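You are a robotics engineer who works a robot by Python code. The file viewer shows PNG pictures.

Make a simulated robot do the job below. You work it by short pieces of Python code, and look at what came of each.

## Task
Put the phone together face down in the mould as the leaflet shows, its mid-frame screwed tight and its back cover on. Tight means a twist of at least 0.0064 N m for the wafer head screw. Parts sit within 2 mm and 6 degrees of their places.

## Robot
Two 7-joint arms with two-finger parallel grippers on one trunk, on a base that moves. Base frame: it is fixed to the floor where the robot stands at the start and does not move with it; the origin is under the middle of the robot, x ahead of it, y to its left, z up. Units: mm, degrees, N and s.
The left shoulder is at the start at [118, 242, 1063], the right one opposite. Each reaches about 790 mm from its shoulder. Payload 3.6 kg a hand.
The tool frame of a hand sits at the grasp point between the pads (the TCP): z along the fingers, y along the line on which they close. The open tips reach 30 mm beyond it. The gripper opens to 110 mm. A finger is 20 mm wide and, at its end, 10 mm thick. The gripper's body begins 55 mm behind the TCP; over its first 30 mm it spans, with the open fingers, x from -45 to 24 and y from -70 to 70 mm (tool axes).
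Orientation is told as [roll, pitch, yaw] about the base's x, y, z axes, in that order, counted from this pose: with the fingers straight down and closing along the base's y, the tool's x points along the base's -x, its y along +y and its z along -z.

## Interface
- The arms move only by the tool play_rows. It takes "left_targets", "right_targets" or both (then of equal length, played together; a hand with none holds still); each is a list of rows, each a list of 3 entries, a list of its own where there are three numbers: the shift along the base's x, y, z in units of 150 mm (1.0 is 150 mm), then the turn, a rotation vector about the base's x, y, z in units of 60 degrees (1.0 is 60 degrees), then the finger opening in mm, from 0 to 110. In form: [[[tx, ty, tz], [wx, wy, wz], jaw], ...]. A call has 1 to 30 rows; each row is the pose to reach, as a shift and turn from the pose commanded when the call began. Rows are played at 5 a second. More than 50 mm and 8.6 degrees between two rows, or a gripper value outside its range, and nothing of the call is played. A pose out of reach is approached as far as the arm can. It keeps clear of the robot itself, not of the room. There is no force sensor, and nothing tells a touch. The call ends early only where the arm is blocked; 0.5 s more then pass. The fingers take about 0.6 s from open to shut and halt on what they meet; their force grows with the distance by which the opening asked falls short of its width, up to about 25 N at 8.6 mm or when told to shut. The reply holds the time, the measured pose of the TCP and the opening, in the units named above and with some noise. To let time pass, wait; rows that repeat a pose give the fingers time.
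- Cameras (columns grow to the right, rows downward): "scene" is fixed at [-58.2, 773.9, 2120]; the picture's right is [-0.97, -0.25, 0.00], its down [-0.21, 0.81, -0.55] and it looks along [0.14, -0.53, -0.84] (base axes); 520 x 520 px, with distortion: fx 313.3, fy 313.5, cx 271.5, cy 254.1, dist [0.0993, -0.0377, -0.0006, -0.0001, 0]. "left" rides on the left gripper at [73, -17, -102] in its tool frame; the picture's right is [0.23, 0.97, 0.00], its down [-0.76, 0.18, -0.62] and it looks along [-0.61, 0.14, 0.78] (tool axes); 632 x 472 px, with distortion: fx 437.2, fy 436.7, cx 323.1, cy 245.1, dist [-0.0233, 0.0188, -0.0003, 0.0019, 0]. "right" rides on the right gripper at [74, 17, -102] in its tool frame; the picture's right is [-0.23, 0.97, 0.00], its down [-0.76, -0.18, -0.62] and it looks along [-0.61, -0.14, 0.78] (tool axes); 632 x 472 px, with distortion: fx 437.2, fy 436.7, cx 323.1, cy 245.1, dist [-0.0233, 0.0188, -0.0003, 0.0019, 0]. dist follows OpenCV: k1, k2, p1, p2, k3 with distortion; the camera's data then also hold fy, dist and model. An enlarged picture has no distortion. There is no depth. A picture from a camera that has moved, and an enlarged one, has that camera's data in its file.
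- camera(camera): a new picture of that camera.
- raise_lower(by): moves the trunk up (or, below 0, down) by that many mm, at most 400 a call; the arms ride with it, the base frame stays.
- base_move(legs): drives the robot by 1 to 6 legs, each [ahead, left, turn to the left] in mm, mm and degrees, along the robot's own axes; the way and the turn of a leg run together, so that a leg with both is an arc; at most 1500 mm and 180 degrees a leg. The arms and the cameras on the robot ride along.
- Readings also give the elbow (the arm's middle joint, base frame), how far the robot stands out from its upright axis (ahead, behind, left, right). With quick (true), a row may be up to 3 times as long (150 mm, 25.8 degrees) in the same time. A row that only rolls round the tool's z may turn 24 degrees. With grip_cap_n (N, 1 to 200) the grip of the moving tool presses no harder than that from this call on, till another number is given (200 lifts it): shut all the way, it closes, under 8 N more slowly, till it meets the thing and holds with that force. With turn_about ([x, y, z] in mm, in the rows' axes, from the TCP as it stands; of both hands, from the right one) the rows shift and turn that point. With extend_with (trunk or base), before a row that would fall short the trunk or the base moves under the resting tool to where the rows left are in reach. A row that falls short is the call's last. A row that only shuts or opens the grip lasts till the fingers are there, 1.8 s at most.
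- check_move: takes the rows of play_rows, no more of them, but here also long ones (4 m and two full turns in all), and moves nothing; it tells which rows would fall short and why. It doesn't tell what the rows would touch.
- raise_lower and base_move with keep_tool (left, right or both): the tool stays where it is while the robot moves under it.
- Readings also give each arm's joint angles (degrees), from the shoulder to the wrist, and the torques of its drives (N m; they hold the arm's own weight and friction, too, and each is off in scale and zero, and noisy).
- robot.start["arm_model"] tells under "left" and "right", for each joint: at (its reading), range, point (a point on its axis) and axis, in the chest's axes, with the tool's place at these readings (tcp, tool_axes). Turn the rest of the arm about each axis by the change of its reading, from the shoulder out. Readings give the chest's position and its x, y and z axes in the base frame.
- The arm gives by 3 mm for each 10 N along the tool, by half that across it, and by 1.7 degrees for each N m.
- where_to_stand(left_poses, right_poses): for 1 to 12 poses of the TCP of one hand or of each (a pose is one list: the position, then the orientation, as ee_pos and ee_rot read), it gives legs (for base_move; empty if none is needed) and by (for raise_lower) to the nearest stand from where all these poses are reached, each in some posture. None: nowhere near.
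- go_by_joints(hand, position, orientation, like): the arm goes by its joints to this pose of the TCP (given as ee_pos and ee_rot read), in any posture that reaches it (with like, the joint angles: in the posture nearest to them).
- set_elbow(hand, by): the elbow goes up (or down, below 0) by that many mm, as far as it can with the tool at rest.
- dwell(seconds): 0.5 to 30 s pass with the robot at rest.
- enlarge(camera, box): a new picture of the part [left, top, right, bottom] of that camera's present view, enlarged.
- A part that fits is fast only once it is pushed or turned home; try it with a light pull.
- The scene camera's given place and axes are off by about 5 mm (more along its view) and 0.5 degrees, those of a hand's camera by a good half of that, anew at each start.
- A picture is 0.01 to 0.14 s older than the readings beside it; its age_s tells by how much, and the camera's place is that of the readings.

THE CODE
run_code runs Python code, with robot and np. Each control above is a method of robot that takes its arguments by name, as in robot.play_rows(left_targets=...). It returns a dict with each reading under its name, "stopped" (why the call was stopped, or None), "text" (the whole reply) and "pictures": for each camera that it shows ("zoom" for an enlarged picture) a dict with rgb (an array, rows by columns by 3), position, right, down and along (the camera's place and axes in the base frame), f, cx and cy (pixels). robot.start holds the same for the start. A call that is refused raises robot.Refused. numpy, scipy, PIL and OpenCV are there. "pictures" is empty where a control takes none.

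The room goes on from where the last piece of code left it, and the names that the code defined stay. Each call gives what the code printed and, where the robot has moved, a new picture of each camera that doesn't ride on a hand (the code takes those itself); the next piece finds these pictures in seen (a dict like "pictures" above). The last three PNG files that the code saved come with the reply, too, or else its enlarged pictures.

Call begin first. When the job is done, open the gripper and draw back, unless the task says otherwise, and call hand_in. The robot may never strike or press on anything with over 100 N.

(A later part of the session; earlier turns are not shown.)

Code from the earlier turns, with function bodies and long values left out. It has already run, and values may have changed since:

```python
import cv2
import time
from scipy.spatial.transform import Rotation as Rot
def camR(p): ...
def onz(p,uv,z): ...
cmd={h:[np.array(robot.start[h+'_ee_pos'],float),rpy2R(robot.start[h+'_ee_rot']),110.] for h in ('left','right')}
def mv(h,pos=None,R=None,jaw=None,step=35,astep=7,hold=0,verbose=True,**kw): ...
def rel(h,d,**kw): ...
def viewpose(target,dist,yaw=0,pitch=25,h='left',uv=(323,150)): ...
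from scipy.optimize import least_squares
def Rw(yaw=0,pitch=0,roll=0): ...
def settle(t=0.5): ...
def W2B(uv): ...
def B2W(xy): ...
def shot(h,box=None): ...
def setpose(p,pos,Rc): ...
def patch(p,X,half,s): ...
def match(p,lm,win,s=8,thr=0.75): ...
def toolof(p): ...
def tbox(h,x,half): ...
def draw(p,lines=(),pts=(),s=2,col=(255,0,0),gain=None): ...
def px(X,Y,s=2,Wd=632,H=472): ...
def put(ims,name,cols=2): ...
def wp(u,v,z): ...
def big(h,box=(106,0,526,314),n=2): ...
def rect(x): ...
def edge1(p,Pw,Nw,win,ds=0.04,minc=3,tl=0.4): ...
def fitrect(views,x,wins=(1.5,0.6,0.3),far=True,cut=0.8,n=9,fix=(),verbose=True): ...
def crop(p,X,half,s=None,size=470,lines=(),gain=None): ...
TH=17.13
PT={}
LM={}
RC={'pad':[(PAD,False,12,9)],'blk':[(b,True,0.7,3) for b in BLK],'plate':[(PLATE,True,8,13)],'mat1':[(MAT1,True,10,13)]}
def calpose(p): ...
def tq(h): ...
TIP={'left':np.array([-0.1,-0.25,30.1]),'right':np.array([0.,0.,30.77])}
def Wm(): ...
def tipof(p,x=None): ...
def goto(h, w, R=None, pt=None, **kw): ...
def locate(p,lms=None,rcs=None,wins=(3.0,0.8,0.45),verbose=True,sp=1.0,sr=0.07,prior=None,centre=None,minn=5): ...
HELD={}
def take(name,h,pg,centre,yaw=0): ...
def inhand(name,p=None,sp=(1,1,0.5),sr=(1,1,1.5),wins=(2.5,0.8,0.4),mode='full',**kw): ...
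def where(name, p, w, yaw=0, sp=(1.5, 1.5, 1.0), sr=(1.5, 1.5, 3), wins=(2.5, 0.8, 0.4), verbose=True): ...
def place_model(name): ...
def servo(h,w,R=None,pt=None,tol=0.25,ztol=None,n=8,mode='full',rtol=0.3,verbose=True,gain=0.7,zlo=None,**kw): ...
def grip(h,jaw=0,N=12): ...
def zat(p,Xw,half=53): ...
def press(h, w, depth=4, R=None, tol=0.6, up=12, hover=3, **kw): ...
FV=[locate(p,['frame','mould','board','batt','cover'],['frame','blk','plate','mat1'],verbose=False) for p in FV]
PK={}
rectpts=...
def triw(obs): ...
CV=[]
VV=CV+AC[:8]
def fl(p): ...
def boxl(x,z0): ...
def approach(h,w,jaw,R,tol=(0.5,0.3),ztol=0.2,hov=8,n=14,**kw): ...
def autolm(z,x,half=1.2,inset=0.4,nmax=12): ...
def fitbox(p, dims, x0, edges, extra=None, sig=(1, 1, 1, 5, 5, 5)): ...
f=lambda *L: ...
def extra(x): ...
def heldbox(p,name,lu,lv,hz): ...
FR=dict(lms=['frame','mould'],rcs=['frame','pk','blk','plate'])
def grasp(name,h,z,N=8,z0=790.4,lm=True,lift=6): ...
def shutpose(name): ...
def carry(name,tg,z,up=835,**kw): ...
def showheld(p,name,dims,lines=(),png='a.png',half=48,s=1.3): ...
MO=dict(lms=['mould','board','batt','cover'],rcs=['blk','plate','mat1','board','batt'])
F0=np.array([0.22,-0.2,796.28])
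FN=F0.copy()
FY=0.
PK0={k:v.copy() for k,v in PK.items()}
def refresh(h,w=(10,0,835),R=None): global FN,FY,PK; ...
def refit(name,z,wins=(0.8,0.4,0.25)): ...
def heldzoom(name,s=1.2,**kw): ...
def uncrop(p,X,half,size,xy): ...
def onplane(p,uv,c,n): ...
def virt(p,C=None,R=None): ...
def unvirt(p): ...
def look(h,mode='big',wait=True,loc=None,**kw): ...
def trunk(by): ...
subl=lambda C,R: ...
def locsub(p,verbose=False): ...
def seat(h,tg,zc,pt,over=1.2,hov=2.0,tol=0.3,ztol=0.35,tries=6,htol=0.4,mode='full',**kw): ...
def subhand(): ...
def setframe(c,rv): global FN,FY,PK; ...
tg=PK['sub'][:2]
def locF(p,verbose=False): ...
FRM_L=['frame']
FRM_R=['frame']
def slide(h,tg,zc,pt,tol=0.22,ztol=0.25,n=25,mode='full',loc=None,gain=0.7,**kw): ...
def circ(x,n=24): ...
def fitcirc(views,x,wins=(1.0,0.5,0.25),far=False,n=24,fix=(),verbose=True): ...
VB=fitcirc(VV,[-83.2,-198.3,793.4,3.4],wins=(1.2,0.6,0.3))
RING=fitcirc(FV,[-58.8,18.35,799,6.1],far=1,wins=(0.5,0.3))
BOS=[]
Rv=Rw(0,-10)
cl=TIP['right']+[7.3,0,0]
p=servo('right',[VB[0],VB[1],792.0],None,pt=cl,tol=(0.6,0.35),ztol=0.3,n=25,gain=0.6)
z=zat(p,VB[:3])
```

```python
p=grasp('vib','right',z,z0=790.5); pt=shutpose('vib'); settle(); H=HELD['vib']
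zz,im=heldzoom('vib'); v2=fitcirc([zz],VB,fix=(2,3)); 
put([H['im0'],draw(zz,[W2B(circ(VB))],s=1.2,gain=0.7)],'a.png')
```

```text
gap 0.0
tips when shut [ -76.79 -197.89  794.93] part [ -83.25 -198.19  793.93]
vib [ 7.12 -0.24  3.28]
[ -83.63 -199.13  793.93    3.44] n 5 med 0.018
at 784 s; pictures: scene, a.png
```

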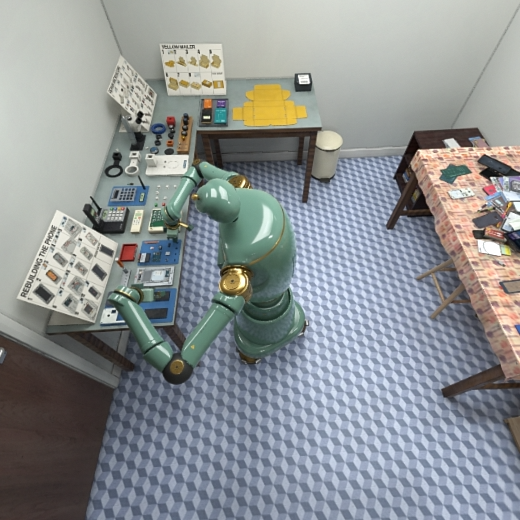

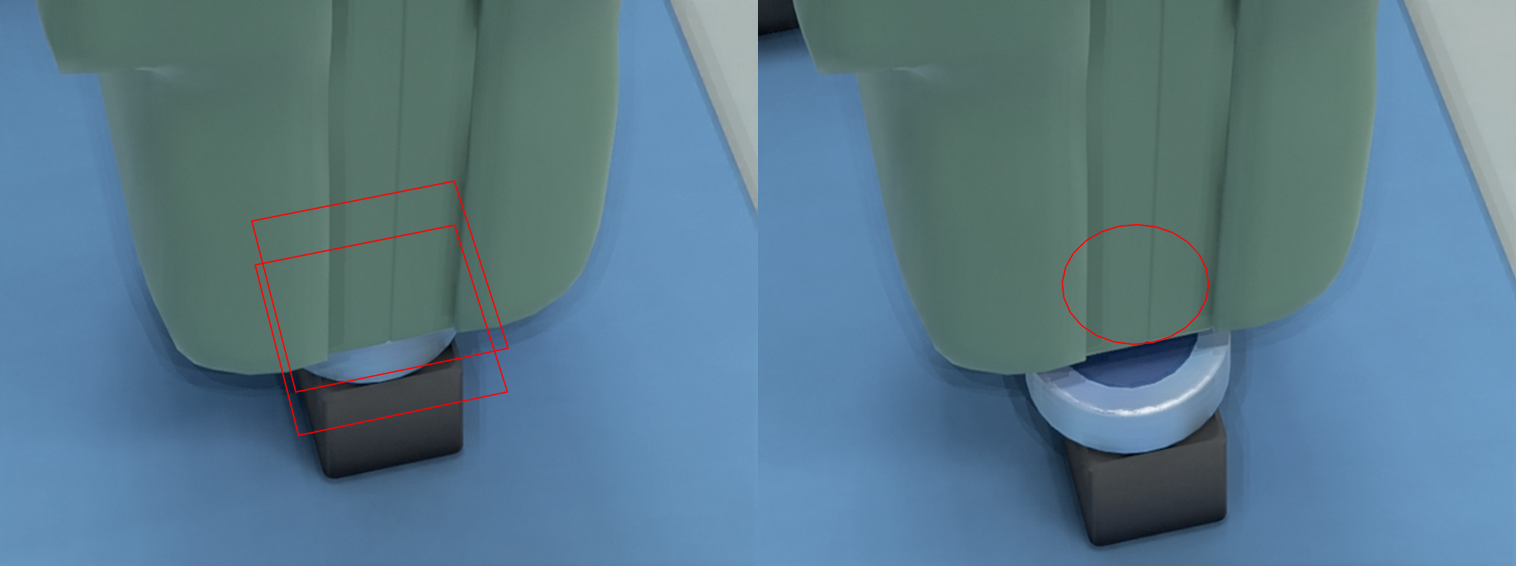

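```python
rel('right',[0,0,6],verbose=False); mv('right',jaw=30,verbose=False)
p=look('right'); z=zat(p,VB[:3]); v2=fitcirc([z],VB+[2,0.5,0,0],fix=(2,3),wins=(2,1,0.5,0.25))
put(draw(z,[W2B(circ(v2)),(W2B(circ(VB)),(255,255,0))],s=1.2,gain=0.7),'a.png')
```

```text
loc lm 1 edge 16 med 0.021 corr [ 0.17  0.14  1.3   0.01 -0.02  0.06] sd [0.19 0.23 0.27 0.07 0.06 0.05]
[ -81.61 -197.83  793.93    3.44] n 24 med 0.035
at 786 s; pictures: scene, a.png
```

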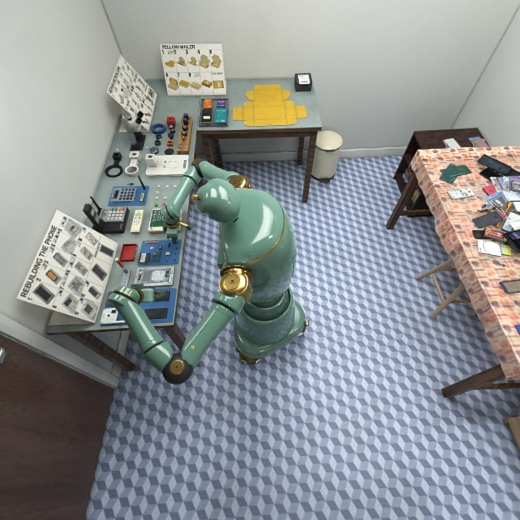

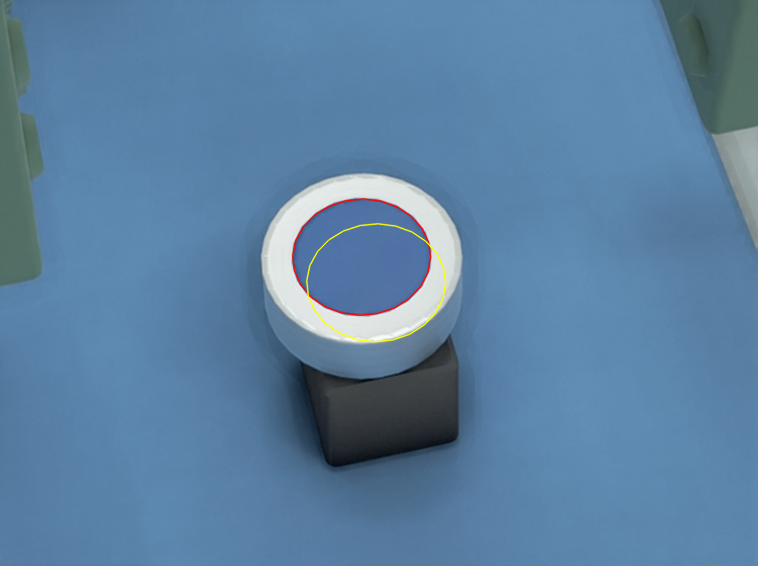

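```python
VB=v2; PT['vib']=np.array([VB[0],VB[1],793.93,10,10,0])
mv('right',jaw=14,verbose=False)
servo('right',[VB[0],VB[1],798],None,pt=cl,tol=0.8,ztol=1.5,n=4)
p=servo('right',[VB[0],VB[1],791.3],None,pt=cl,tol=(0.6,0.35),ztol=0.3,n=25,gain=0.6)
z=zat(p,VB[:3]); VB=fitcirc([z],VB,fix=(2,3)); PT['vib'][:2]=VB[:2]
def grasp(name,h,z,N=8,z0=790.5,lm=True,lift=6,jaw=0):
    x=PT[name]
    if lm: LM[name]=autolm(z,x)
    take(name,h,None,[x[0],x[1],z0],0)
    grip(h,jaw,N); p=look(h,'full',verbose=False); print('tips when shut',tipof(p),'part',x[:3]); HELD[name]['pg']=p
    HELD[name]['box']=tbox(h,toolof(p)[1].T@(W2B(x[:3])-toolof(p)[0]),53)
    z2=zat(p,x[:3]); HELD[name]['im0']=draw(z2,boxl(x,z0),s=1.2,gain=0.7)
    if lift: rel(h,[0,0,lift],step=3,verbose=False)
    return p
p=grasp('vib','right',z,jaw=8.6,N=8,lift=0); pt=shutpose('vib'); H=HELD['vib']; print(tipof(p,cl))
zz,im=heldzoom('vib'); put(draw(zz,[W2B(circ(VB))],s=1.2,gain=0.7),'a.png')
```

```text
servo right it 2 at [ -82.26 -197.63  797.64] err [-0.65  0.21 -0.36] rot err [0. 0. 0.] sd [0.13 0.17 0.17] OK
servo right it 5 at [ -81.89 -198.09  791.16] err [-0.29 -0.26 -0.14] rot err [0. 0. 0.] sd [0.14 0.16 0.16] OK
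[ -81.4  -197.79  793.93    3.44] n 24 med 0.029
gap 9.2
tips when shut [ -75.11 -198.    792.75] part [ -81.4  -197.79  793.93]
vib [6.59 0.26 1.12]
[ -82.3  -198.05  791.48]
at 798 s; pictures: scene, a.png
```

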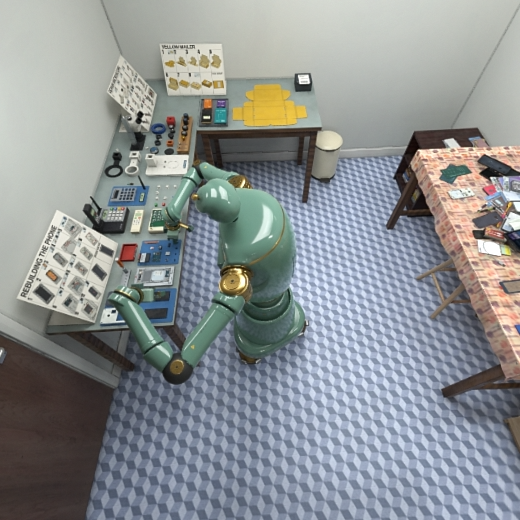

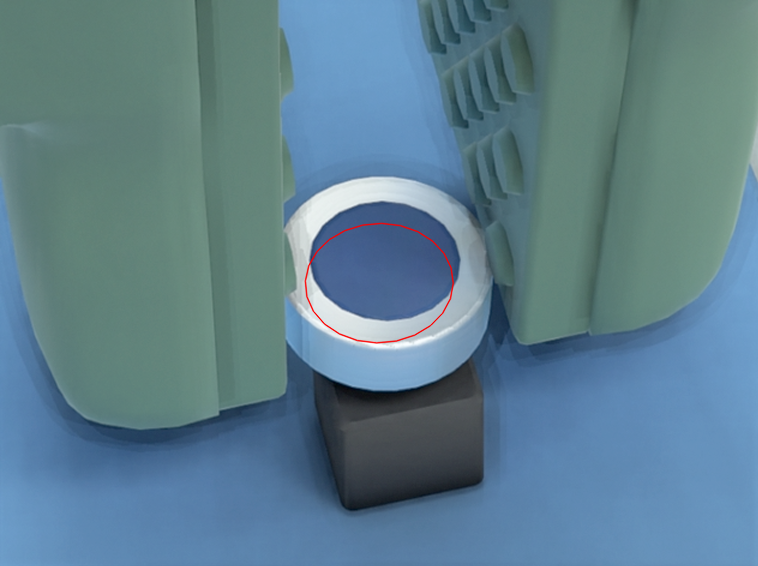

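```python
rel('right',[0,0,8],step=3,verbose=False); goto('right',[-70,-160,850],step=15,verbose=False); goto('right',[-60,-90,900],Rw(0),step=20)
def observer(w,d=230,pit=-60):
    P,R=viewpose(wp(*w),d,TH+270,pit,'left',uv=(323,190)); mv('left',P,R,jaw=110,verbose=False); settle()
def obs(pr,w,half=36):
    po=calpose(shot('left')); return zat(po,w,half)
observer((-60,-90,899)); pr=look('right',sp=2); zo1=obs(pr,tipof(pr))
im1=draw(zo1,[(l,(255,255,0)) for l in fl(pr)],s=1.4,gain=0.7)
goto('right',[-60,-100,900],Rw(85),astep=5); pr2=look('right',sp=2); zo2=obs(pr2,tipof(pr2))
put([im1,draw(zo2,[(l,(255,255,0)) for l in fl(pr2)],s=1.4,gain=0.7)],'a.png')
```

```text
right t 802.2 pos [634.2  81.5 930. ] err [ 1.39 -1.06 -0.77] rot [ 0.4  0.2 17. ] gap 9.2
  loc lm 56 edge 104 med 0.028 corr [ 0.48 -0.2   1.46 -0.03 -0.01 -0.05] sd [0.1  0.13 0.1  0.02 0.03 0.01]
right t 808.6 pos [635.6  75.2 930.4] err [ 0.72  1.69 -0.37] rot [  0.3  -0.1 101.8] gap 9.2
  loc lm 80 edge 131 med 0.024 corr [-0.8   1.66  1.08 -0.05  0.03 -0.02] sd [0.12 0.12 0.09 0.03 0.02 0.01]
at 809 s; pictures: scene, a.png
```

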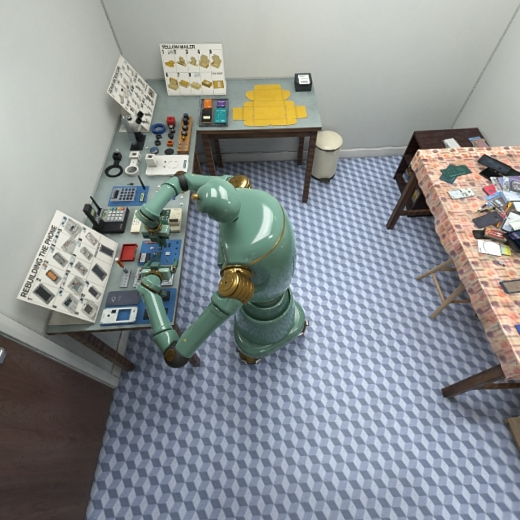

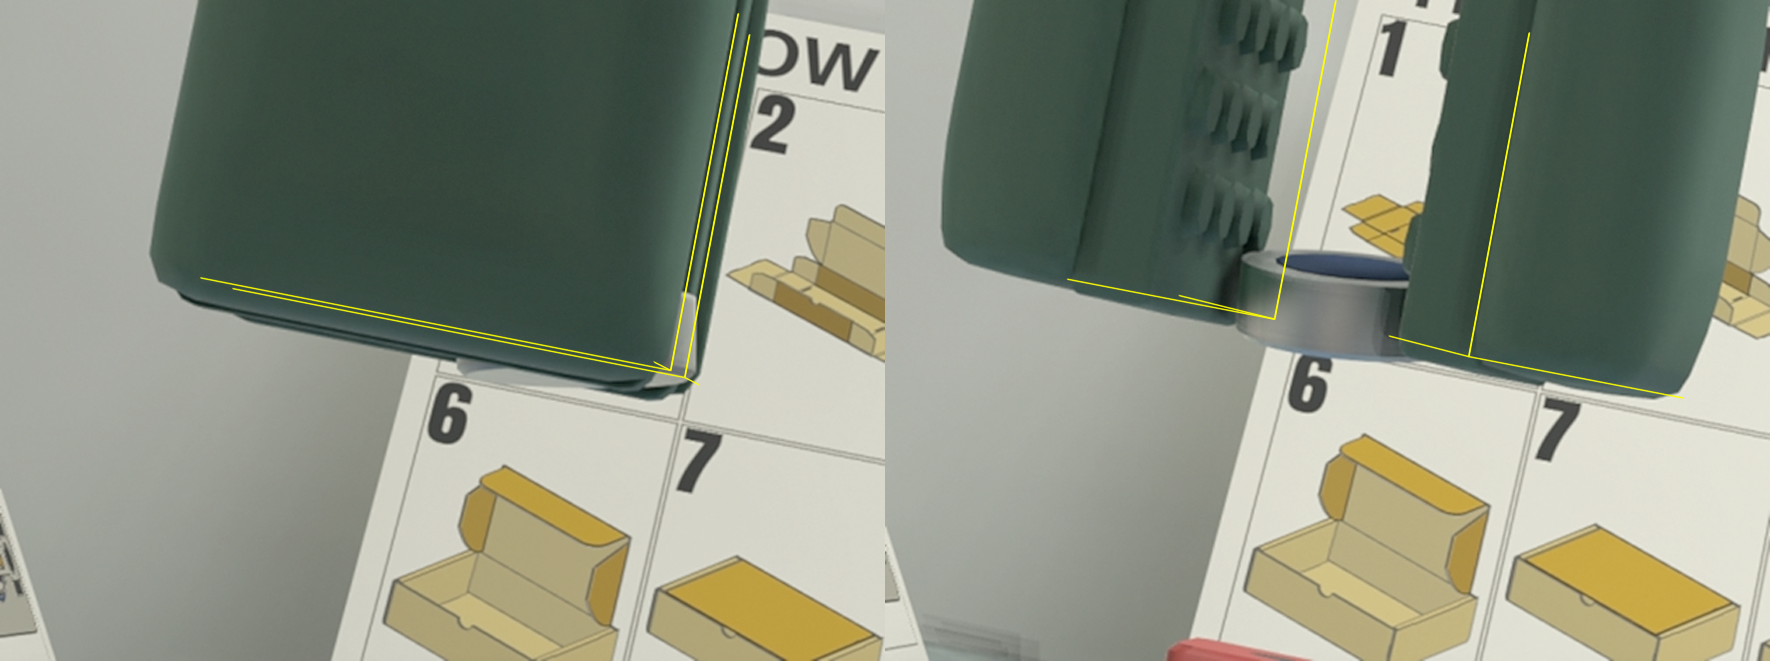

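```python
mv('left',wp(-60,200,950),Rw(270,-30),verbose=False)
goto('right',[-60,-90,880],Rv,astep=5,verbose=False); settle()
zz,im=heldzoom('vib'); v3=fitcirc([zz],[VB[0]+0.3,VB[1]-0.1,795.0,3.44],fix=(2,3),wins=(1,0.5,0.3))
tp,tR=toolof(H['pg']); H['pt']=tR.T@(wp(v3[0],v3[1],795.0-3.4)-tp); pt=H['pt']; print(pt-TIP['right'])
tg=PK['ring'][:2]; print(tg)
goto('right',[tg[0],tg[1],835],Rv,pt=pt,step=20,verbose=False); goto('right',[tg[0],tg[1],808],Rv,pt=pt,step=12,verbose=False)
p=servo('right',[tg[0],tg[1],803],Rv,pt=pt,tol=0.6,ztol=0.8,loc=locF)
p=seat('right',tg,799.9,pt,hov=1.7,over=0.5,tol=0.25,tries=1,loc=locF)
if not p['done']: p=slide('right',tg,tipof(p,pt)[2] if tipof(p,pt)[2]<800.3 else 800.1,pt,tol=0.22,loc=locF)
z=zat(p,tipof(p,pt),53); c=tipof(p,pt); print(c)
put(draw(z,[W2B(circ([tg[0],tg[1],798.92,6.19])),(W2B(circ([c[0],c[1],c[2]+3.4,3.44])),(0,255,0))],s=1.4,gain=0.7),'a.png')
```

```text
[ -81.06 -198.16  795.      3.44] n 24 med 0.047
[ 6.06 -0.12  0.1 ]
[-59.25  18.77]
servo right it 5 at [-59.52  18.71 803.17] err [-0.27 -0.06  0.17] rot err [-0.09 -0.06  0.03] sd [0.15 0.12 0.1 ] OK
 try 0 hover err [0.09 0.3  1.66] down err [ 0.11 -0.66 -0.1 ] tips z 800.96 [13.39 -1.2   6.71] 
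slide it 24 err [-0.04  0.58  0.36] cmd dz 1.67 tips z 801.31 [13.96 -2.21  7.14] NOT OK
[-59.3   19.35 800.15]
at 853 s; pictures: scene, a.png
```

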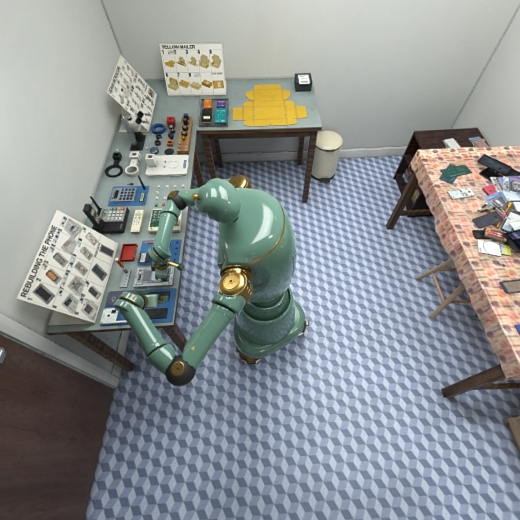

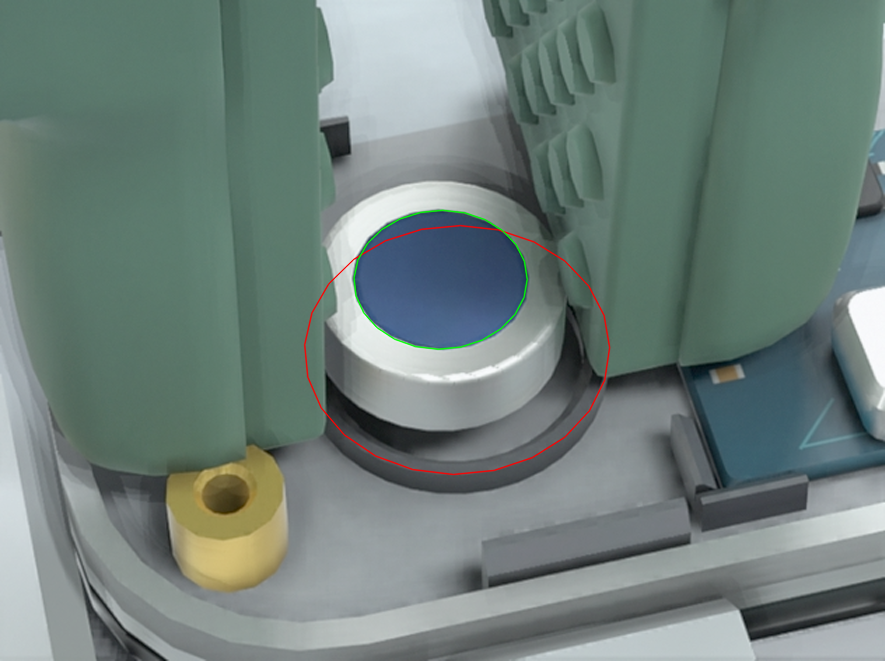

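```python
def slide(h,tg,zc,pt,tol=0.22,ztol=0.25,n=25,mode='full',loc=None,gain=0.6,**kw):
    tol2=np.broadcast_to(tol,2); zc0=cmd[h][0][2]; log=[]; c0=cmd[h][0].copy()
    for i in range(n):
        p=look(h,mode,verbose=False,loc=loc,**kw); e=tipof(p,pt)-np.r_[tg[:2],zc]; ok=np.hypot(*(e[:2]/tol2))<1 and e[2]<ztol; log.append(e)
        if ok or i==n-1: break
        d=-e[:2]*gain
        if np.linalg.norm(d)<0.25: d*=0.25/np.linalg.norm(d)
        dz=-min(e[2],0.4) if e[2]>ztol and cmd[h][0][2]>zc0-1.5 else 0
        if np.linalg.norm((cmd[h][0]-c0)[:2])>2.5: print('wound up'); break
        rel(h,Wm()@np.r_[d,dz],verbose=False)
    print('slide it',i,'err',e,'cmd d',Wm().T@(cmd[h][0]-c0),'tips z %.2f'%tipof(p)[2],tq(h)[:3],'OK' if ok else 'NOT OK'); p['done']=ok
    if not ok: print(np.array(log).T)
    return p
rel('right',[0,0,-0.6],verbose=False)
tg2=tg+[0.08,-0.3]
p=slide('right',tg2,799.85,pt,tol=0.25,loc=locF)
z=zat(p,tipof(p,pt),53); c=tipof(p,pt); print(c)
put(draw(z,[W2B(circ([tg[0],tg[1],798.92,6.19])),(W2B(circ([c[0],c[1],c[2]+3.4,3.44])),(0,255,0))],s=1.4,gain=0.7),'a.png')
```

```text
slide it 24 err [-0.12 -0.86 -0.43] cmd d [ 0.79 -0.2  -1.06] tips z 800.58 [12.06 -1.16  5.76] NOT OK
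[[-0.27 -0.2  -0.51 -0.38 -0.22 -0.29  0.09 -0.36 -0.03  0.08  0.06  0.02
   0.06  0.17  0.23  0.05  0.26  0.11 -0.03  0.11 -0.04 -0.08  0.02 -0.15
  -0.12]
 [ 0.88  0.53 -0.74 -0.76 -0.61  0.9   1.31 -0.67 -0.61  0.7   0.7  -0.65
  -0.69 -0.7  -0.69  0.56  0.51  0.44  0.37  0.39  0.39 -0.91  0.34 -0.85
  -0.86]
 [ 0.02 -0.07  0.01  0.01  0.39  0.11  0.75  0.27  0.02 -0.1  -0.13 -0.27
  -0.28 -0.27 -0.27 -0.43 -0.43 -0.38 -0.44 -0.44 -0.44 -0.42 -0.44 -0.42
  -0.43]]
[-59.29  17.61 799.42]
at 875 s; pictures: scene, a.png
```

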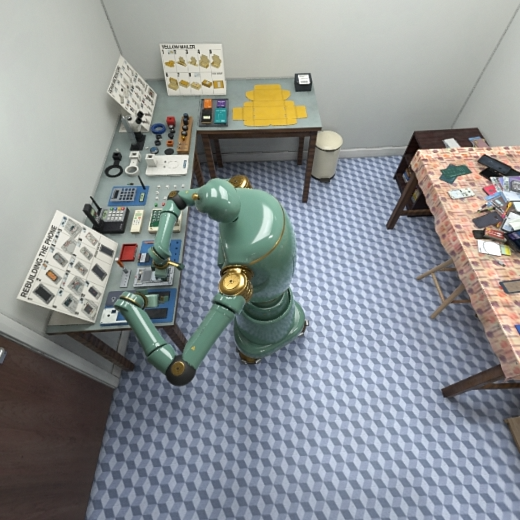

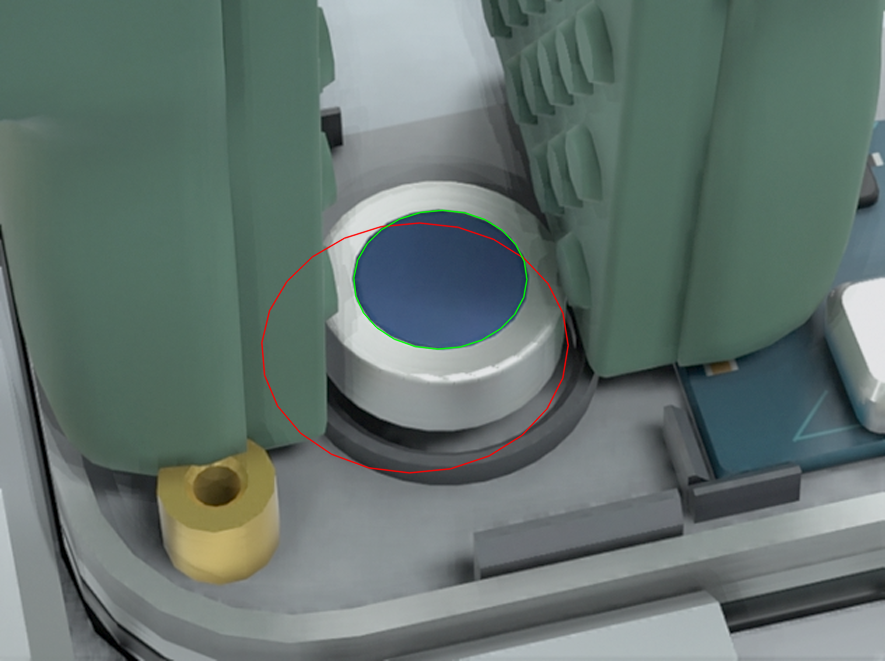

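```python
b=B2W(onz(z,px(216,487,1.4),801.1)); print('motor top centre from ring centre',c[:2]-(b[:2]+[5.99,-10.53]))
_locate=locate
def score(q,lms,rcs):
    n=0
    for k in (LM if lms is None else lms):
        for lm in LM.get(k,[]):
            d=match(q,lm,0.5); n+=2*(d is not None and np.linalg.norm(d)<0.2)
    for k in (RC if rcs is None else rcs):
        for (xr,far,cut,m) in RC.get(k,[]):
            for e in rectpts(xr,m,cut):
                if not far or np.dot(e[3:],B2W(q['position'])-e[:3])<0:
                    d=edge1(q,e[:3],e[3:],0.4); n+=(d is not None and abs(d)<0.15)
    return n
def locate(p,lms=None,rcs=None,verbose=True,prior=None,**kw):
    q=_locate(p,lms,rcs,verbose=verbose,prior=prior,**kw)
    if prior is not None or not q['ok']: return q
    best=(score(q,lms,rcs),q); sc=[best[0]]; kw2=dict(kw); kw2['wins']=(0.8,0.45); kw2['sp']=2
    for d in ((0,1.1,0),(0,-1.1,0),(1.1,0,0),(-1.1,0,0)):
        pr=setpose(q,q['position']+Wm()@np.array(d,float),camR(calpose(p))); q2=_locate(p,lms,rcs,verbose=False,prior=pr,minn=0 if False else 5,**kw2)
        if q2['ok']:
            s=score(q2,lms,rcs) if np.linalg.norm(q2['position']-q['position'])>0.25 else 0; sc.append(s)
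            if s>best[0]: best=(s,q2)
    if verbose or best[1] is not q: print('  scores',sc)
    return best[1]
t0=time.time(); pf=shot('right'); q=locate(pf,sp=1.5,**MO); print(tipof(q,pt)); q=locate(pf,sp=1.5,**FR); print(tipof(q,pt)); q=locF(pf,True); print(tipof(q,pt),tg,time.time()-t0)
put(draw(q,[W2B(rect(r[0])) for k in ('frame','blk','plate','mat1') for r in RC[k]],pts=[l['X'] for l in LM['frame']],s=1.6),'a.png')
```

```text
motor top centre from ring centre [0.29 0.16]
  loc lm 12 edge 49 med 0.040 corr [ 0.56 -0.16 -0.09  0.    0.01  0.07] sd [0.1  0.11 0.09 0.04 0.04 0.02]
  scores [np.int64(64), np.int64(19), np.int64(18), np.int64(36), np.int64(35)]
[-59.29  18.56 799.39]
  loc lm 3 edge 45 med 0.037 corr [ 0.53  0.01 -0.11 -0.05  0.    0.04] sd [0.11 0.14 0.13 0.05 0.05 0.03]
  scores [np.int64(48), np.int64(14), np.int64(18), np.int64(32), np.int64(34)]
[-59.31  18.57 799.4 ]
  loc lm 12 edge 49 med 0.040 corr [ 0.56 -0.16 -0.09  0.    0.01  0.07] sd [0.1  0.11 0.09 0.04 0.04 0.02]
  scores [np.int64(64), np.int64(19), np.int64(18), np.int64(36), np.int64(35)]
  loc lm 0 edge 5 med 0.006 corr [-0.04 -0.85  0.02 -0.    0.    0.08] sd [0.16 0.13 0.08 0.04 0.04 0.15]
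[-59.35  17.62 799.42] [-59.25  18.77] 14.16958236694336
at 875 s; pictures: a.png
```

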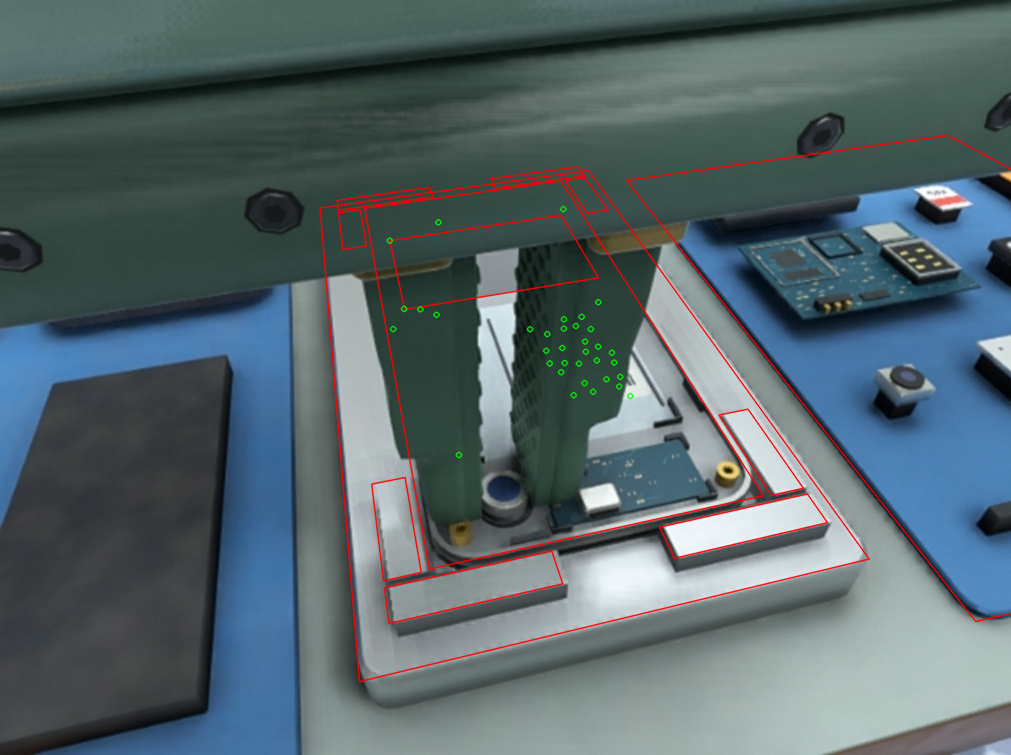

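```python
locate_multi=locate; locate=_locate
_rectpts=rectpts
def rectpts(x,n=9,cut=0.8):
    if x[4]==-1:
        P=circ(x[:4],4*n)[:-1]; return np.c_[P,(P-np.array(x[:3]))/x[3]]
    return _rectpts(x,n,cut)
H_=HELD['frame']; sh=H_['c']-F0     # from the first mould place back to the model's own place
for su in (1,-1):
    for sv in (1,-1): H_['RC'].append((np.r_[F0[:2]+[su*65.12,sv*29.07]+sh[:2],801.12+sh[2],2.3,-1,0],True,0,4))
H_['RC']=[r for r in H_['RC'] if r[0][3]<100]
FVo=[setpose(v,v['position']+Wm()@sh,camR(v)) for v in FV]
for (u,v,z_) in [(-46.3,-26.7,799.7),(-46.3,26.6,799.7),(-46.3,-20.6,799.7),(-46.3,20.2,799.7),(8.9,-26.7,799.7),(8.9,26.6,799.7),(12.6,-30.7,799.1),(12.6,30.6,799.1),(54,-30.7,799.1),(54,30.6,799.1),(-40.6,-25.2,798.1),(-40.6,25,798.1),(-40.6,8.1,798.1),(-40.6,-0.4,798.1),(-68.3,-24.6,799.4),(-51,-24.6,799.4),(-68.3,10.5,799.4)]:
    X=wp(u,v,z_); vs=[b for a,b in zip(FV,FVo) if patch(a,X,2,4)[1]]
    if vs: H_['LM'].append({'X':X+Wm()@sh,'views':vs,'half':1.8})
place_model('frame')
def locF(p,verbose=False):
    q=locate(p,verbose=verbose,sp=1.5,**MO)
    if not q['ok']: return locate(p,verbose=verbose,sp=1.5,**FR)
    q2=locate(p,FRM_L,FRM_R,prior=q,centre=FN,sp=np.array([.4,.4,max(0.08,q['sd'][2])]),sr=np.array([.04,.04,.2]),wins=(0.7,0.4,0.3),verbose=verbose,minn=3)
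    return q2 if q2['ok'] else q
q=locF(pf,True); print(tipof(q,pt)[:2]-tg); q=locF(big('right'),True); print(tipof(q,pt)[:2]-tg)
p=slide('right',tg+[0,-0.28],799.45,pt,tol=0.2,ztol=0.5,loc=locF)
z=zat(p,tipof(p,pt),53); c=tipof(p,pt); print(c)
put(draw(z,[W2B(circ([tg[0],tg[1],798.92,6.19])),(W2B(circ([c[0],c[1],c[2]+3.4,3.44])),(0,255,0))],s=1.4,gain=0.7),'a.png')
```

```text
loc lm 12 edge 49 med 0.040 corr [ 0.56 -0.16 -0.09  0.    0.01  0.07] sd [0.1  0.11 0.09 0.04 0.04 0.02]
  loc lm 2 edge 12 med 0.036 corr [ 0.21  0.37 -0.   -0.    0.   -0.06] sd [0.1  0.14 0.08 0.04 0.04 0.13]
[0.19 0.22]
  loc lm 14 edge 44 med 0.020 corr [ 0.51 -0.14 -0.19 -0.03  0.    0.06] sd [0.1  0.11 0.1  0.04 0.04 0.02]
  loc lm 1 edge 11 med 0.031 corr [ 0.14  0.34 -0.02 -0.    0.01  0.  ] sd [0.12 0.16 0.09 0.04 0.04 0.14]
[0.06 0.06]
slide it 10 err [ 0.01  0.19 -0.08] cmd d [-1.03 -2.46  0.  ] tips z 800.55 [12.18  0.94  5.32] OK
[-59.24  18.68 799.37]
at 883 s; pictures: scene, a.png
```

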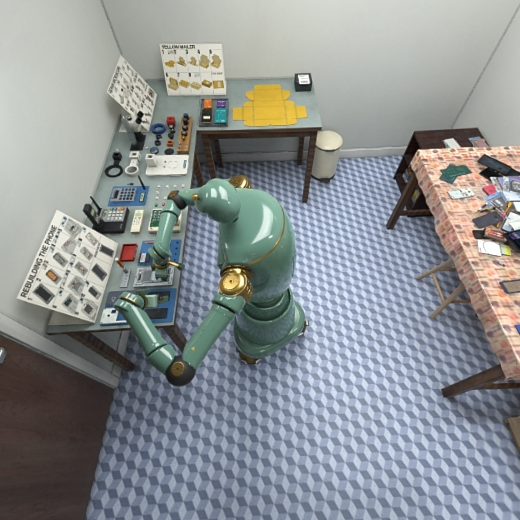

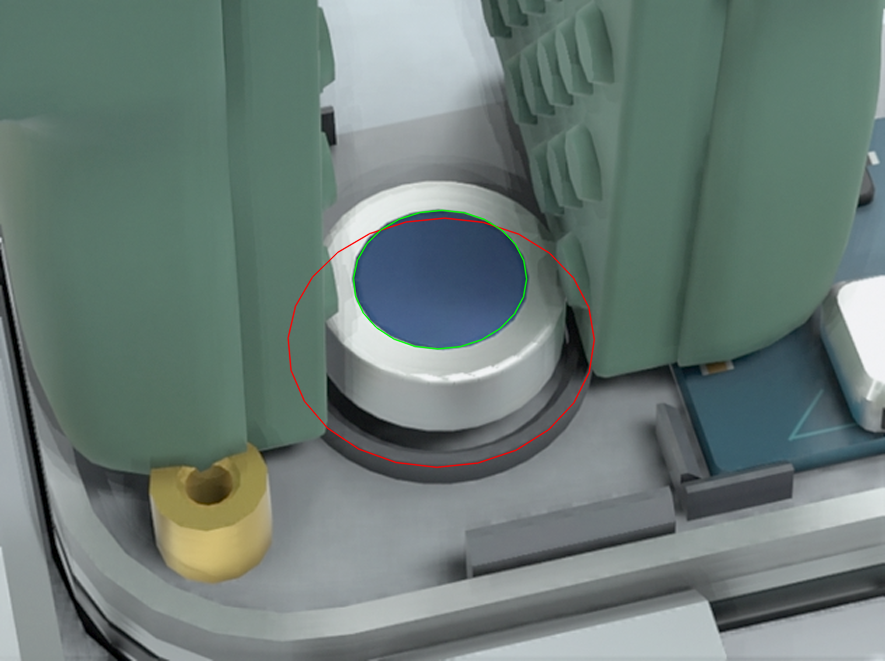

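```python
rel('right',Wm()@[0.5,1.3,0],verbose=False); p=look('right','full',loc=locF); e=tipof(p,pt)[:2]-tg; print(e,tq('right')[:3])
if np.hypot(e[0],e[1]+0.2)<0.35:
    mv('right',jaw=13,verbose=False); settle(); rel('right',[0,0,14],step=5,verbose=False); mv('right',jaw=70,verbose=False); goto('right',[-58,10,822],Rw(0,5),verbose=False)
    p=look('right',loc=locF)
z=zat(p,[tg[0],tg[1]-8,799],70)
put(draw(z,[W2B(circ([tg[0],tg[1],798.92,6.19])),(W2B(circ([tg[0],tg[1],800.95,3.44])),(0,255,0))],s=1.4,gain=0.7),'a.png')
```

```text
[0.14 0.12] [12.05 -1.04  5.22]
at 885 s; pictures: scene, a.png
```

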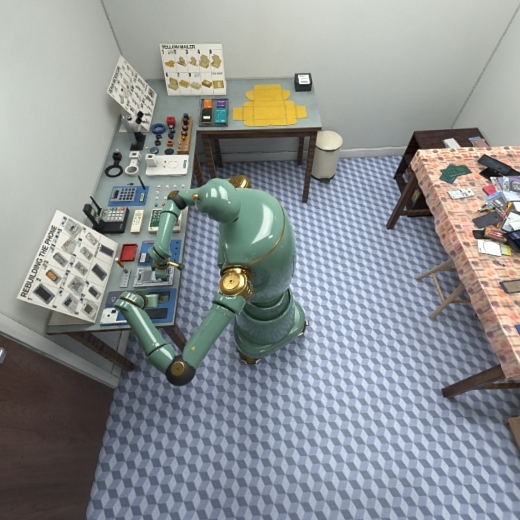

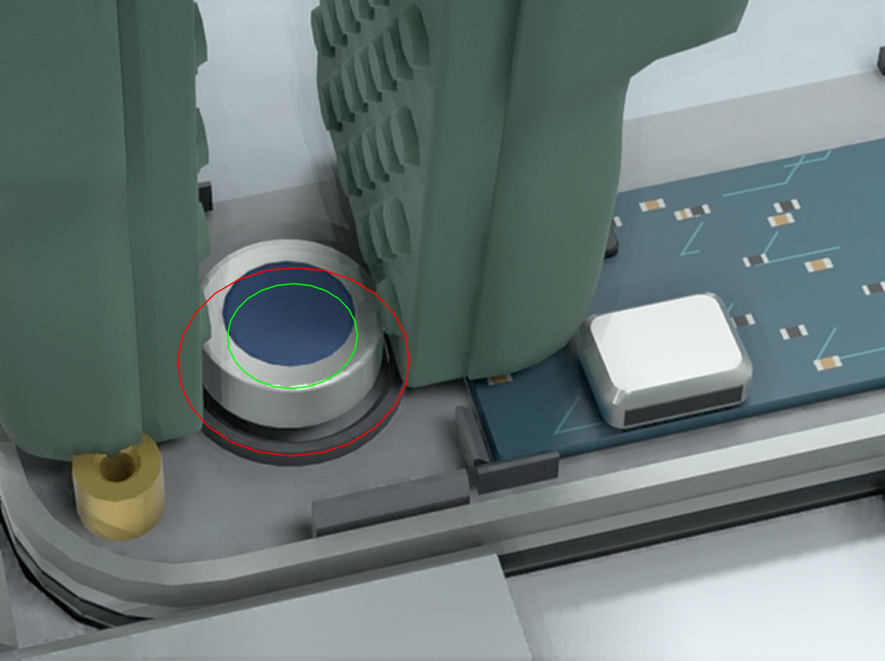

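```python
rel('right',Wm()@[-0.1,-0.5,0],verbose=False); p=look('right','full',loc=locF); e=tipof(p,pt)[:2]-tg; print(e,tq('right')[:3])
mv('right',jaw=13,verbose=False); settle(); rel('right',[0,0,14],step=5,verbose=False); mv('right',jaw=70,verbose=False); goto('right',[-58,10,822],Rw(0,5),verbose=False)
p=look('right',loc=locF); z=zat(p,[tg[0],tg[1]-8,799],70)
put(draw(z,[W2B(circ([tg[0],tg[1],798.92,6.19])),(W2B(circ([tg[0],tg[1],800.95,3.44])),(0,255,0))],s=1.4,gain=0.7),'a.png')
```

```text
[0.11 0.06] [12.32 -0.44  5.67]
at 890 s; pictures: scene, a.png
```

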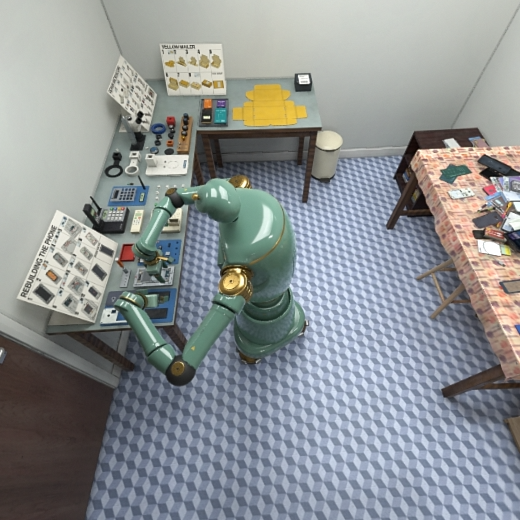

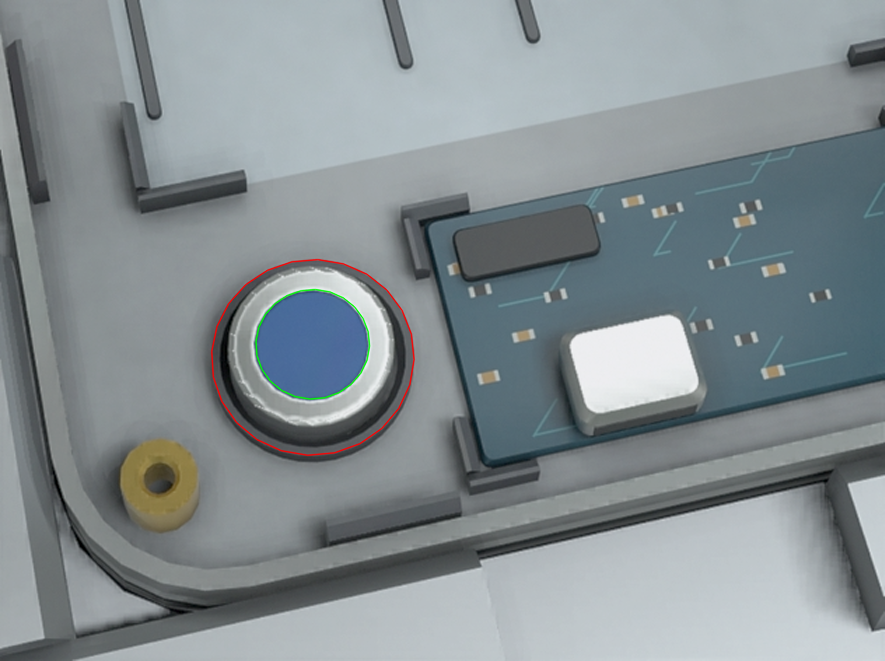

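```python
mv('right',jaw=0,verbose=False,grip_cap_n=12); goto('right',[-52.3,18.5,815],Rw(0),verbose=False)
p=press('right',[-52.3,18.5,800.95],depth=2.5,**FR)
p=refresh('right',(5,0,835),Rw(0))
x=PT['board']=fitrect(VV,PT['board'],wins=(0.5,0.25),cut=0.7,n=7); RC['board']=[(x.copy(),True,0.7,7)]
p=approach('right',[x[0],x[1],789.9],64,Rw(0),tol=(0.8,0.35),ztol=0.3,n=20)
z=zat(p,x[:3],130); put(draw(z,boxl(x,790.5)+[(l,(255,255,0)) for l in fl(p)],s=1.4,gain=0.7),'a.png')
```

```text
servo right it 7 at [-52.65  18.94 804.07] err [-0.35  0.44  0.12] rot err [0. 0. 0.] sd [0.15 0.16 0.13] OK
pressed at [-52.69  19.22 800.5 ] dtorque [-1.74 -0.13 -1.38]
  loc lm 23 edge 68 med 0.019 corr [1.1  0.58 0.92 0.01 0.03 0.04] sd [0.14 0.14 0.1  0.03 0.04 0.02]
  loc lm 37 edge 44 med 0.020 corr [ 0.1   0.32 -0.03 -0.    0.04 -0.06] sd [0.02 0.02 0.04 0.04 0.04 0.03]
frame lies at [ -0.23  -0.12 796.31] rot [ 0.   -0.04  0.02]
[   6.91 -111.14  791.54   39.61   59.54   -0.01] n [42 35 36 48] med 0.038
servo right it 4 at [   6.88 -111.34  797.66] err [-0.02 -0.2  -0.24] rot err [0.2  0.3  0.05] sd [0.08 0.08 0.07] not within tol
servo right it 5 at [   6.86 -111.29  790.17] err [-0.05 -0.16  0.27] rot err [ 0.15 -0.05  0.04] sd [0.09 0.08 0.08] OK
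at 916 s; pictures: scene, a.png
```

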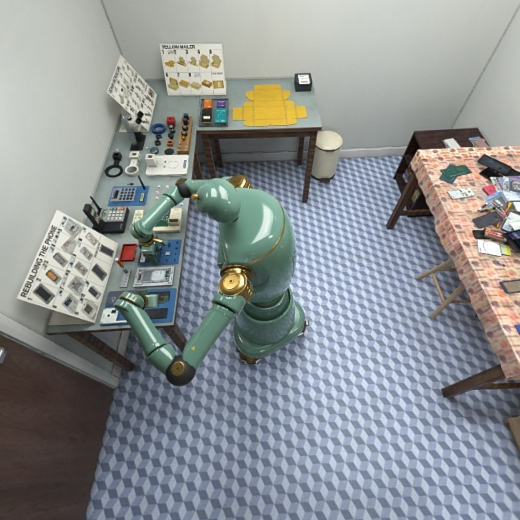

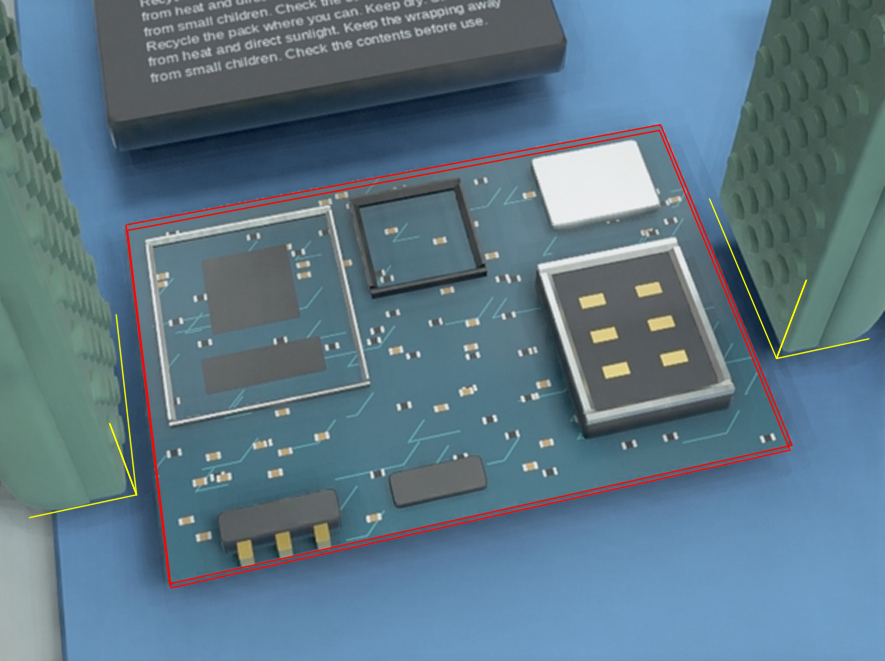

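```python
p=servo('right',[x[0],x[1],789.65],None,tol=(0.8,0.4),ztol=0.3,n=15)
p=grasp('board','right',z,jaw=57,N=10,lm=False); H=HELD['board']
MO=dict(lms=['mould','batt','cover'],rcs=['blk','plate','mat1','batt'])
H['box']=tbox('right',TIP['right']+[0,0,0],130)
def rehand(name,n=2,**kw):
    H=HELD[name]; settle(); p=shot(H['h'],H['box']) if not isinstance(H['box'],str) else big(H['h'])
    for i in range(n):
        q=inhand(name,p,sp=(3,3,3),sr=(6,6,4),wins=(2.5,0.8,0.4) if i==0 else (0.6,0.4),verbose=i==n-1,**kw); H['pg']=q
    return q
q=rehand('board'); put(draw(q,boxl(x,790.5)+[(l,(255,255,0)) for l in fl(q)],s=1.2,gain=0.7),'a.png')
```

```text
servo right it 7 at [   6.96 -110.98  789.68] err [0.06 0.16 0.03] rot err [0. 0. 0.] sd [0.09 0.08 0.08] OK
gap 59.8
tips when shut [   6.95 -110.82  789.59] part [   6.91 -111.14  791.54]
board in tool [-0.36  0.03 -1.  ] tilt [0.18 0.12 0.03]
  loc lm 35 edge 17 med 0.015 corr [ 0.   -0.   -0.01  0.   -0.01  0.  ] sd [0.1  0.02 0.16 0.21 0.19 0.1 ]
board in tool [-0.36  0.04 -1.01] tilt [0.18 0.11 0.04]
at 927 s; pictures: scene, a.png
```

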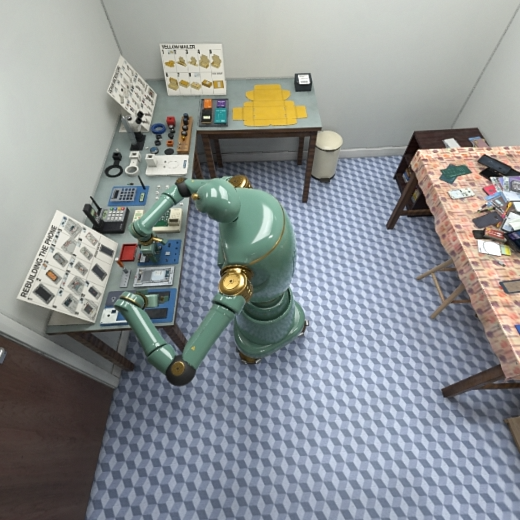

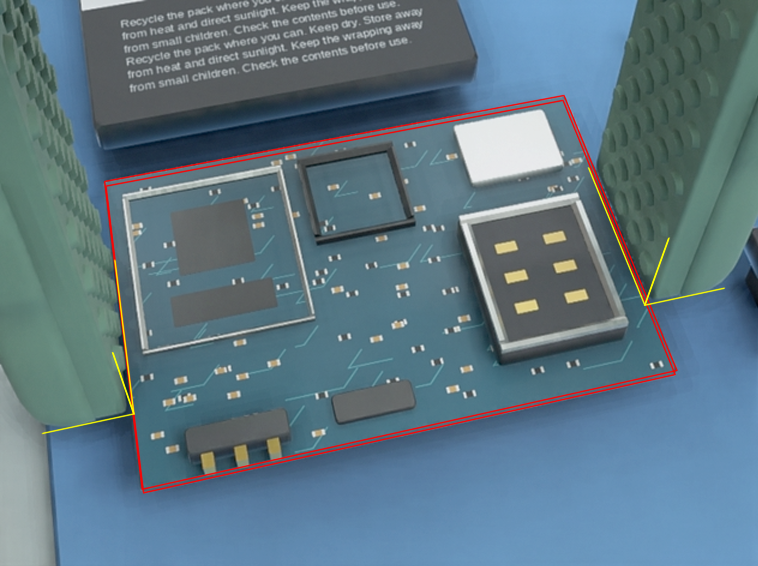

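```python
tg=PK['board'][:2]; print(tg)
p=carry('board',tg,804,loc=locF); q=rehand('board',1); pt=H['pt']
p=seat('right',tg,800.5,pt,hov=1.7,over=0.5,tol=0.2,tries=3,loc=locF)
if not p['done']: p=slide('right',tg,800.5,pt,tol=0.2,loc=locF)
p2=look('right',loc=locF); print(tipof(p2,pt)[:2]-tg,Wm().T@Rot.from_matrix(toolof(p2)[1]@H['Rt']@Wm().T).as_rotvec(degrees=True),FY)
showheld(p2,'board',(39.8,59.8,1),[rect(PK['board'])],half=135,s=1.6)
```

```text
[32.83  0.04]
servo right it 3 at [ 33.13  -0.16 803.2 ] err [ 0.31 -0.2  -0.8 ] rot err [ 0.07 -0.13  0.03] sd [0.03 0.03 0.07] OK
  loc lm 33 edge 17 med 0.009 corr [ 0.02 -0.   -0.04  0.1  -0.21  0.04] sd [0.09 0.03 0.15 0.21 0.18 0.1 ]
board in tool [-0.34  0.04 -1.05] tilt [ 0.28 -0.1   0.08]
 try 0 hover err [-0.18  0.    2.1 ] down err [0.53 0.02 0.13] tips z 799.58 [14.74 -1.27  5.59] 
 try 1 hover err [0.02 0.12 1.45] down err [-1.21  0.4   0.07] tips z 799.52 [14.83 -1.35  5.37] 
 try 2 hover err [ 0.2  -0.11  2.07] down err [-0.24 -0.36  0.2 ] tips z 799.66 [15.45 -1.58  5.96] 
slide it 21 err [-0.07  0.03  0.13] cmd d [ 0.12 -1.53  0.  ] tips z 799.58 [15.45  0.01  5.54] OK
[-0.08 -0.16] [-0.04  0.15 -0.01] 0.021126940338535738
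at 965 s; pictures: scene, a.png
```

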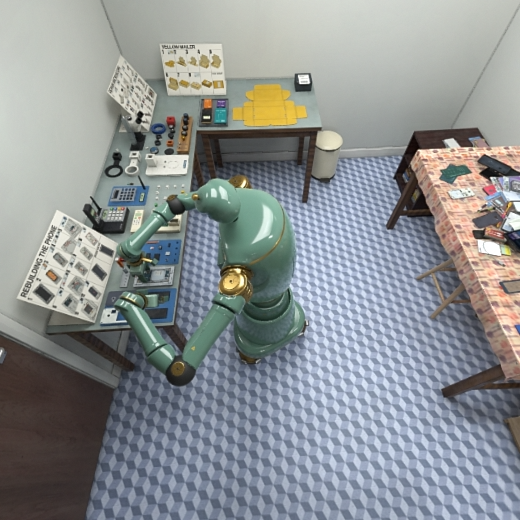

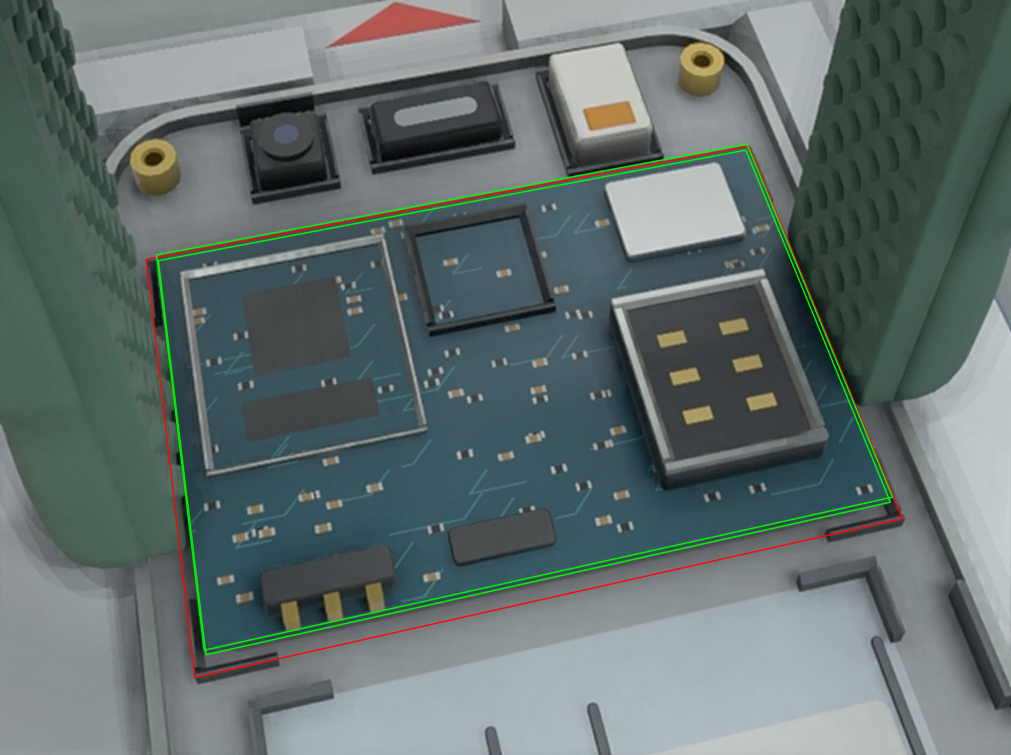

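```python
rel('right',Wm()@[0,0.8,0],verbose=False); p=look('right','full',loc=locF); e=tipof(p,pt)[:2]-tg; print(e,tq('right')[:3])
if np.linalg.norm(e)>0.35: p=slide('right',tg,800.5,pt,tol=0.3,loc=locF)
mv('right',jaw=64,verbose=False); settle(); rel('right',[0,0,14],step=5,verbose=False); mv('right',jaw=100,verbose=False); goto('right',[30,0,822],Rw(0,5),verbose=False)
p=look('right',loc=locF); c,rv=where('board',p,[tg[0],tg[1],797.55],sp=(1.5,1.5,2),sr=(4,4,3))
z=zat(p,[tg[0],tg[1],799],120); put(draw(z,[W2B(rect(PK['board']))]+[(W2B(rect([tg[0],tg[1],798.55,39.8,59.8,0])),(0,255,0))],s=1.6,gain=0.7),'a.png')
```

```text
[-0.07 -0.06] [15.1  -1.25  5.61]
  loc lm 33 edge 21 med 0.024 corr [ 0.21 -0.05 -0.85  0.27  0.01  0.02] sd [0.08 0.03 0.19 0.28 0.25 0.1 ]
board lies at [ 32.62   0.09 798.4 ] rot [-0.27 -0.01 -0.02]
at 969 s; pictures: scene, a.png
```

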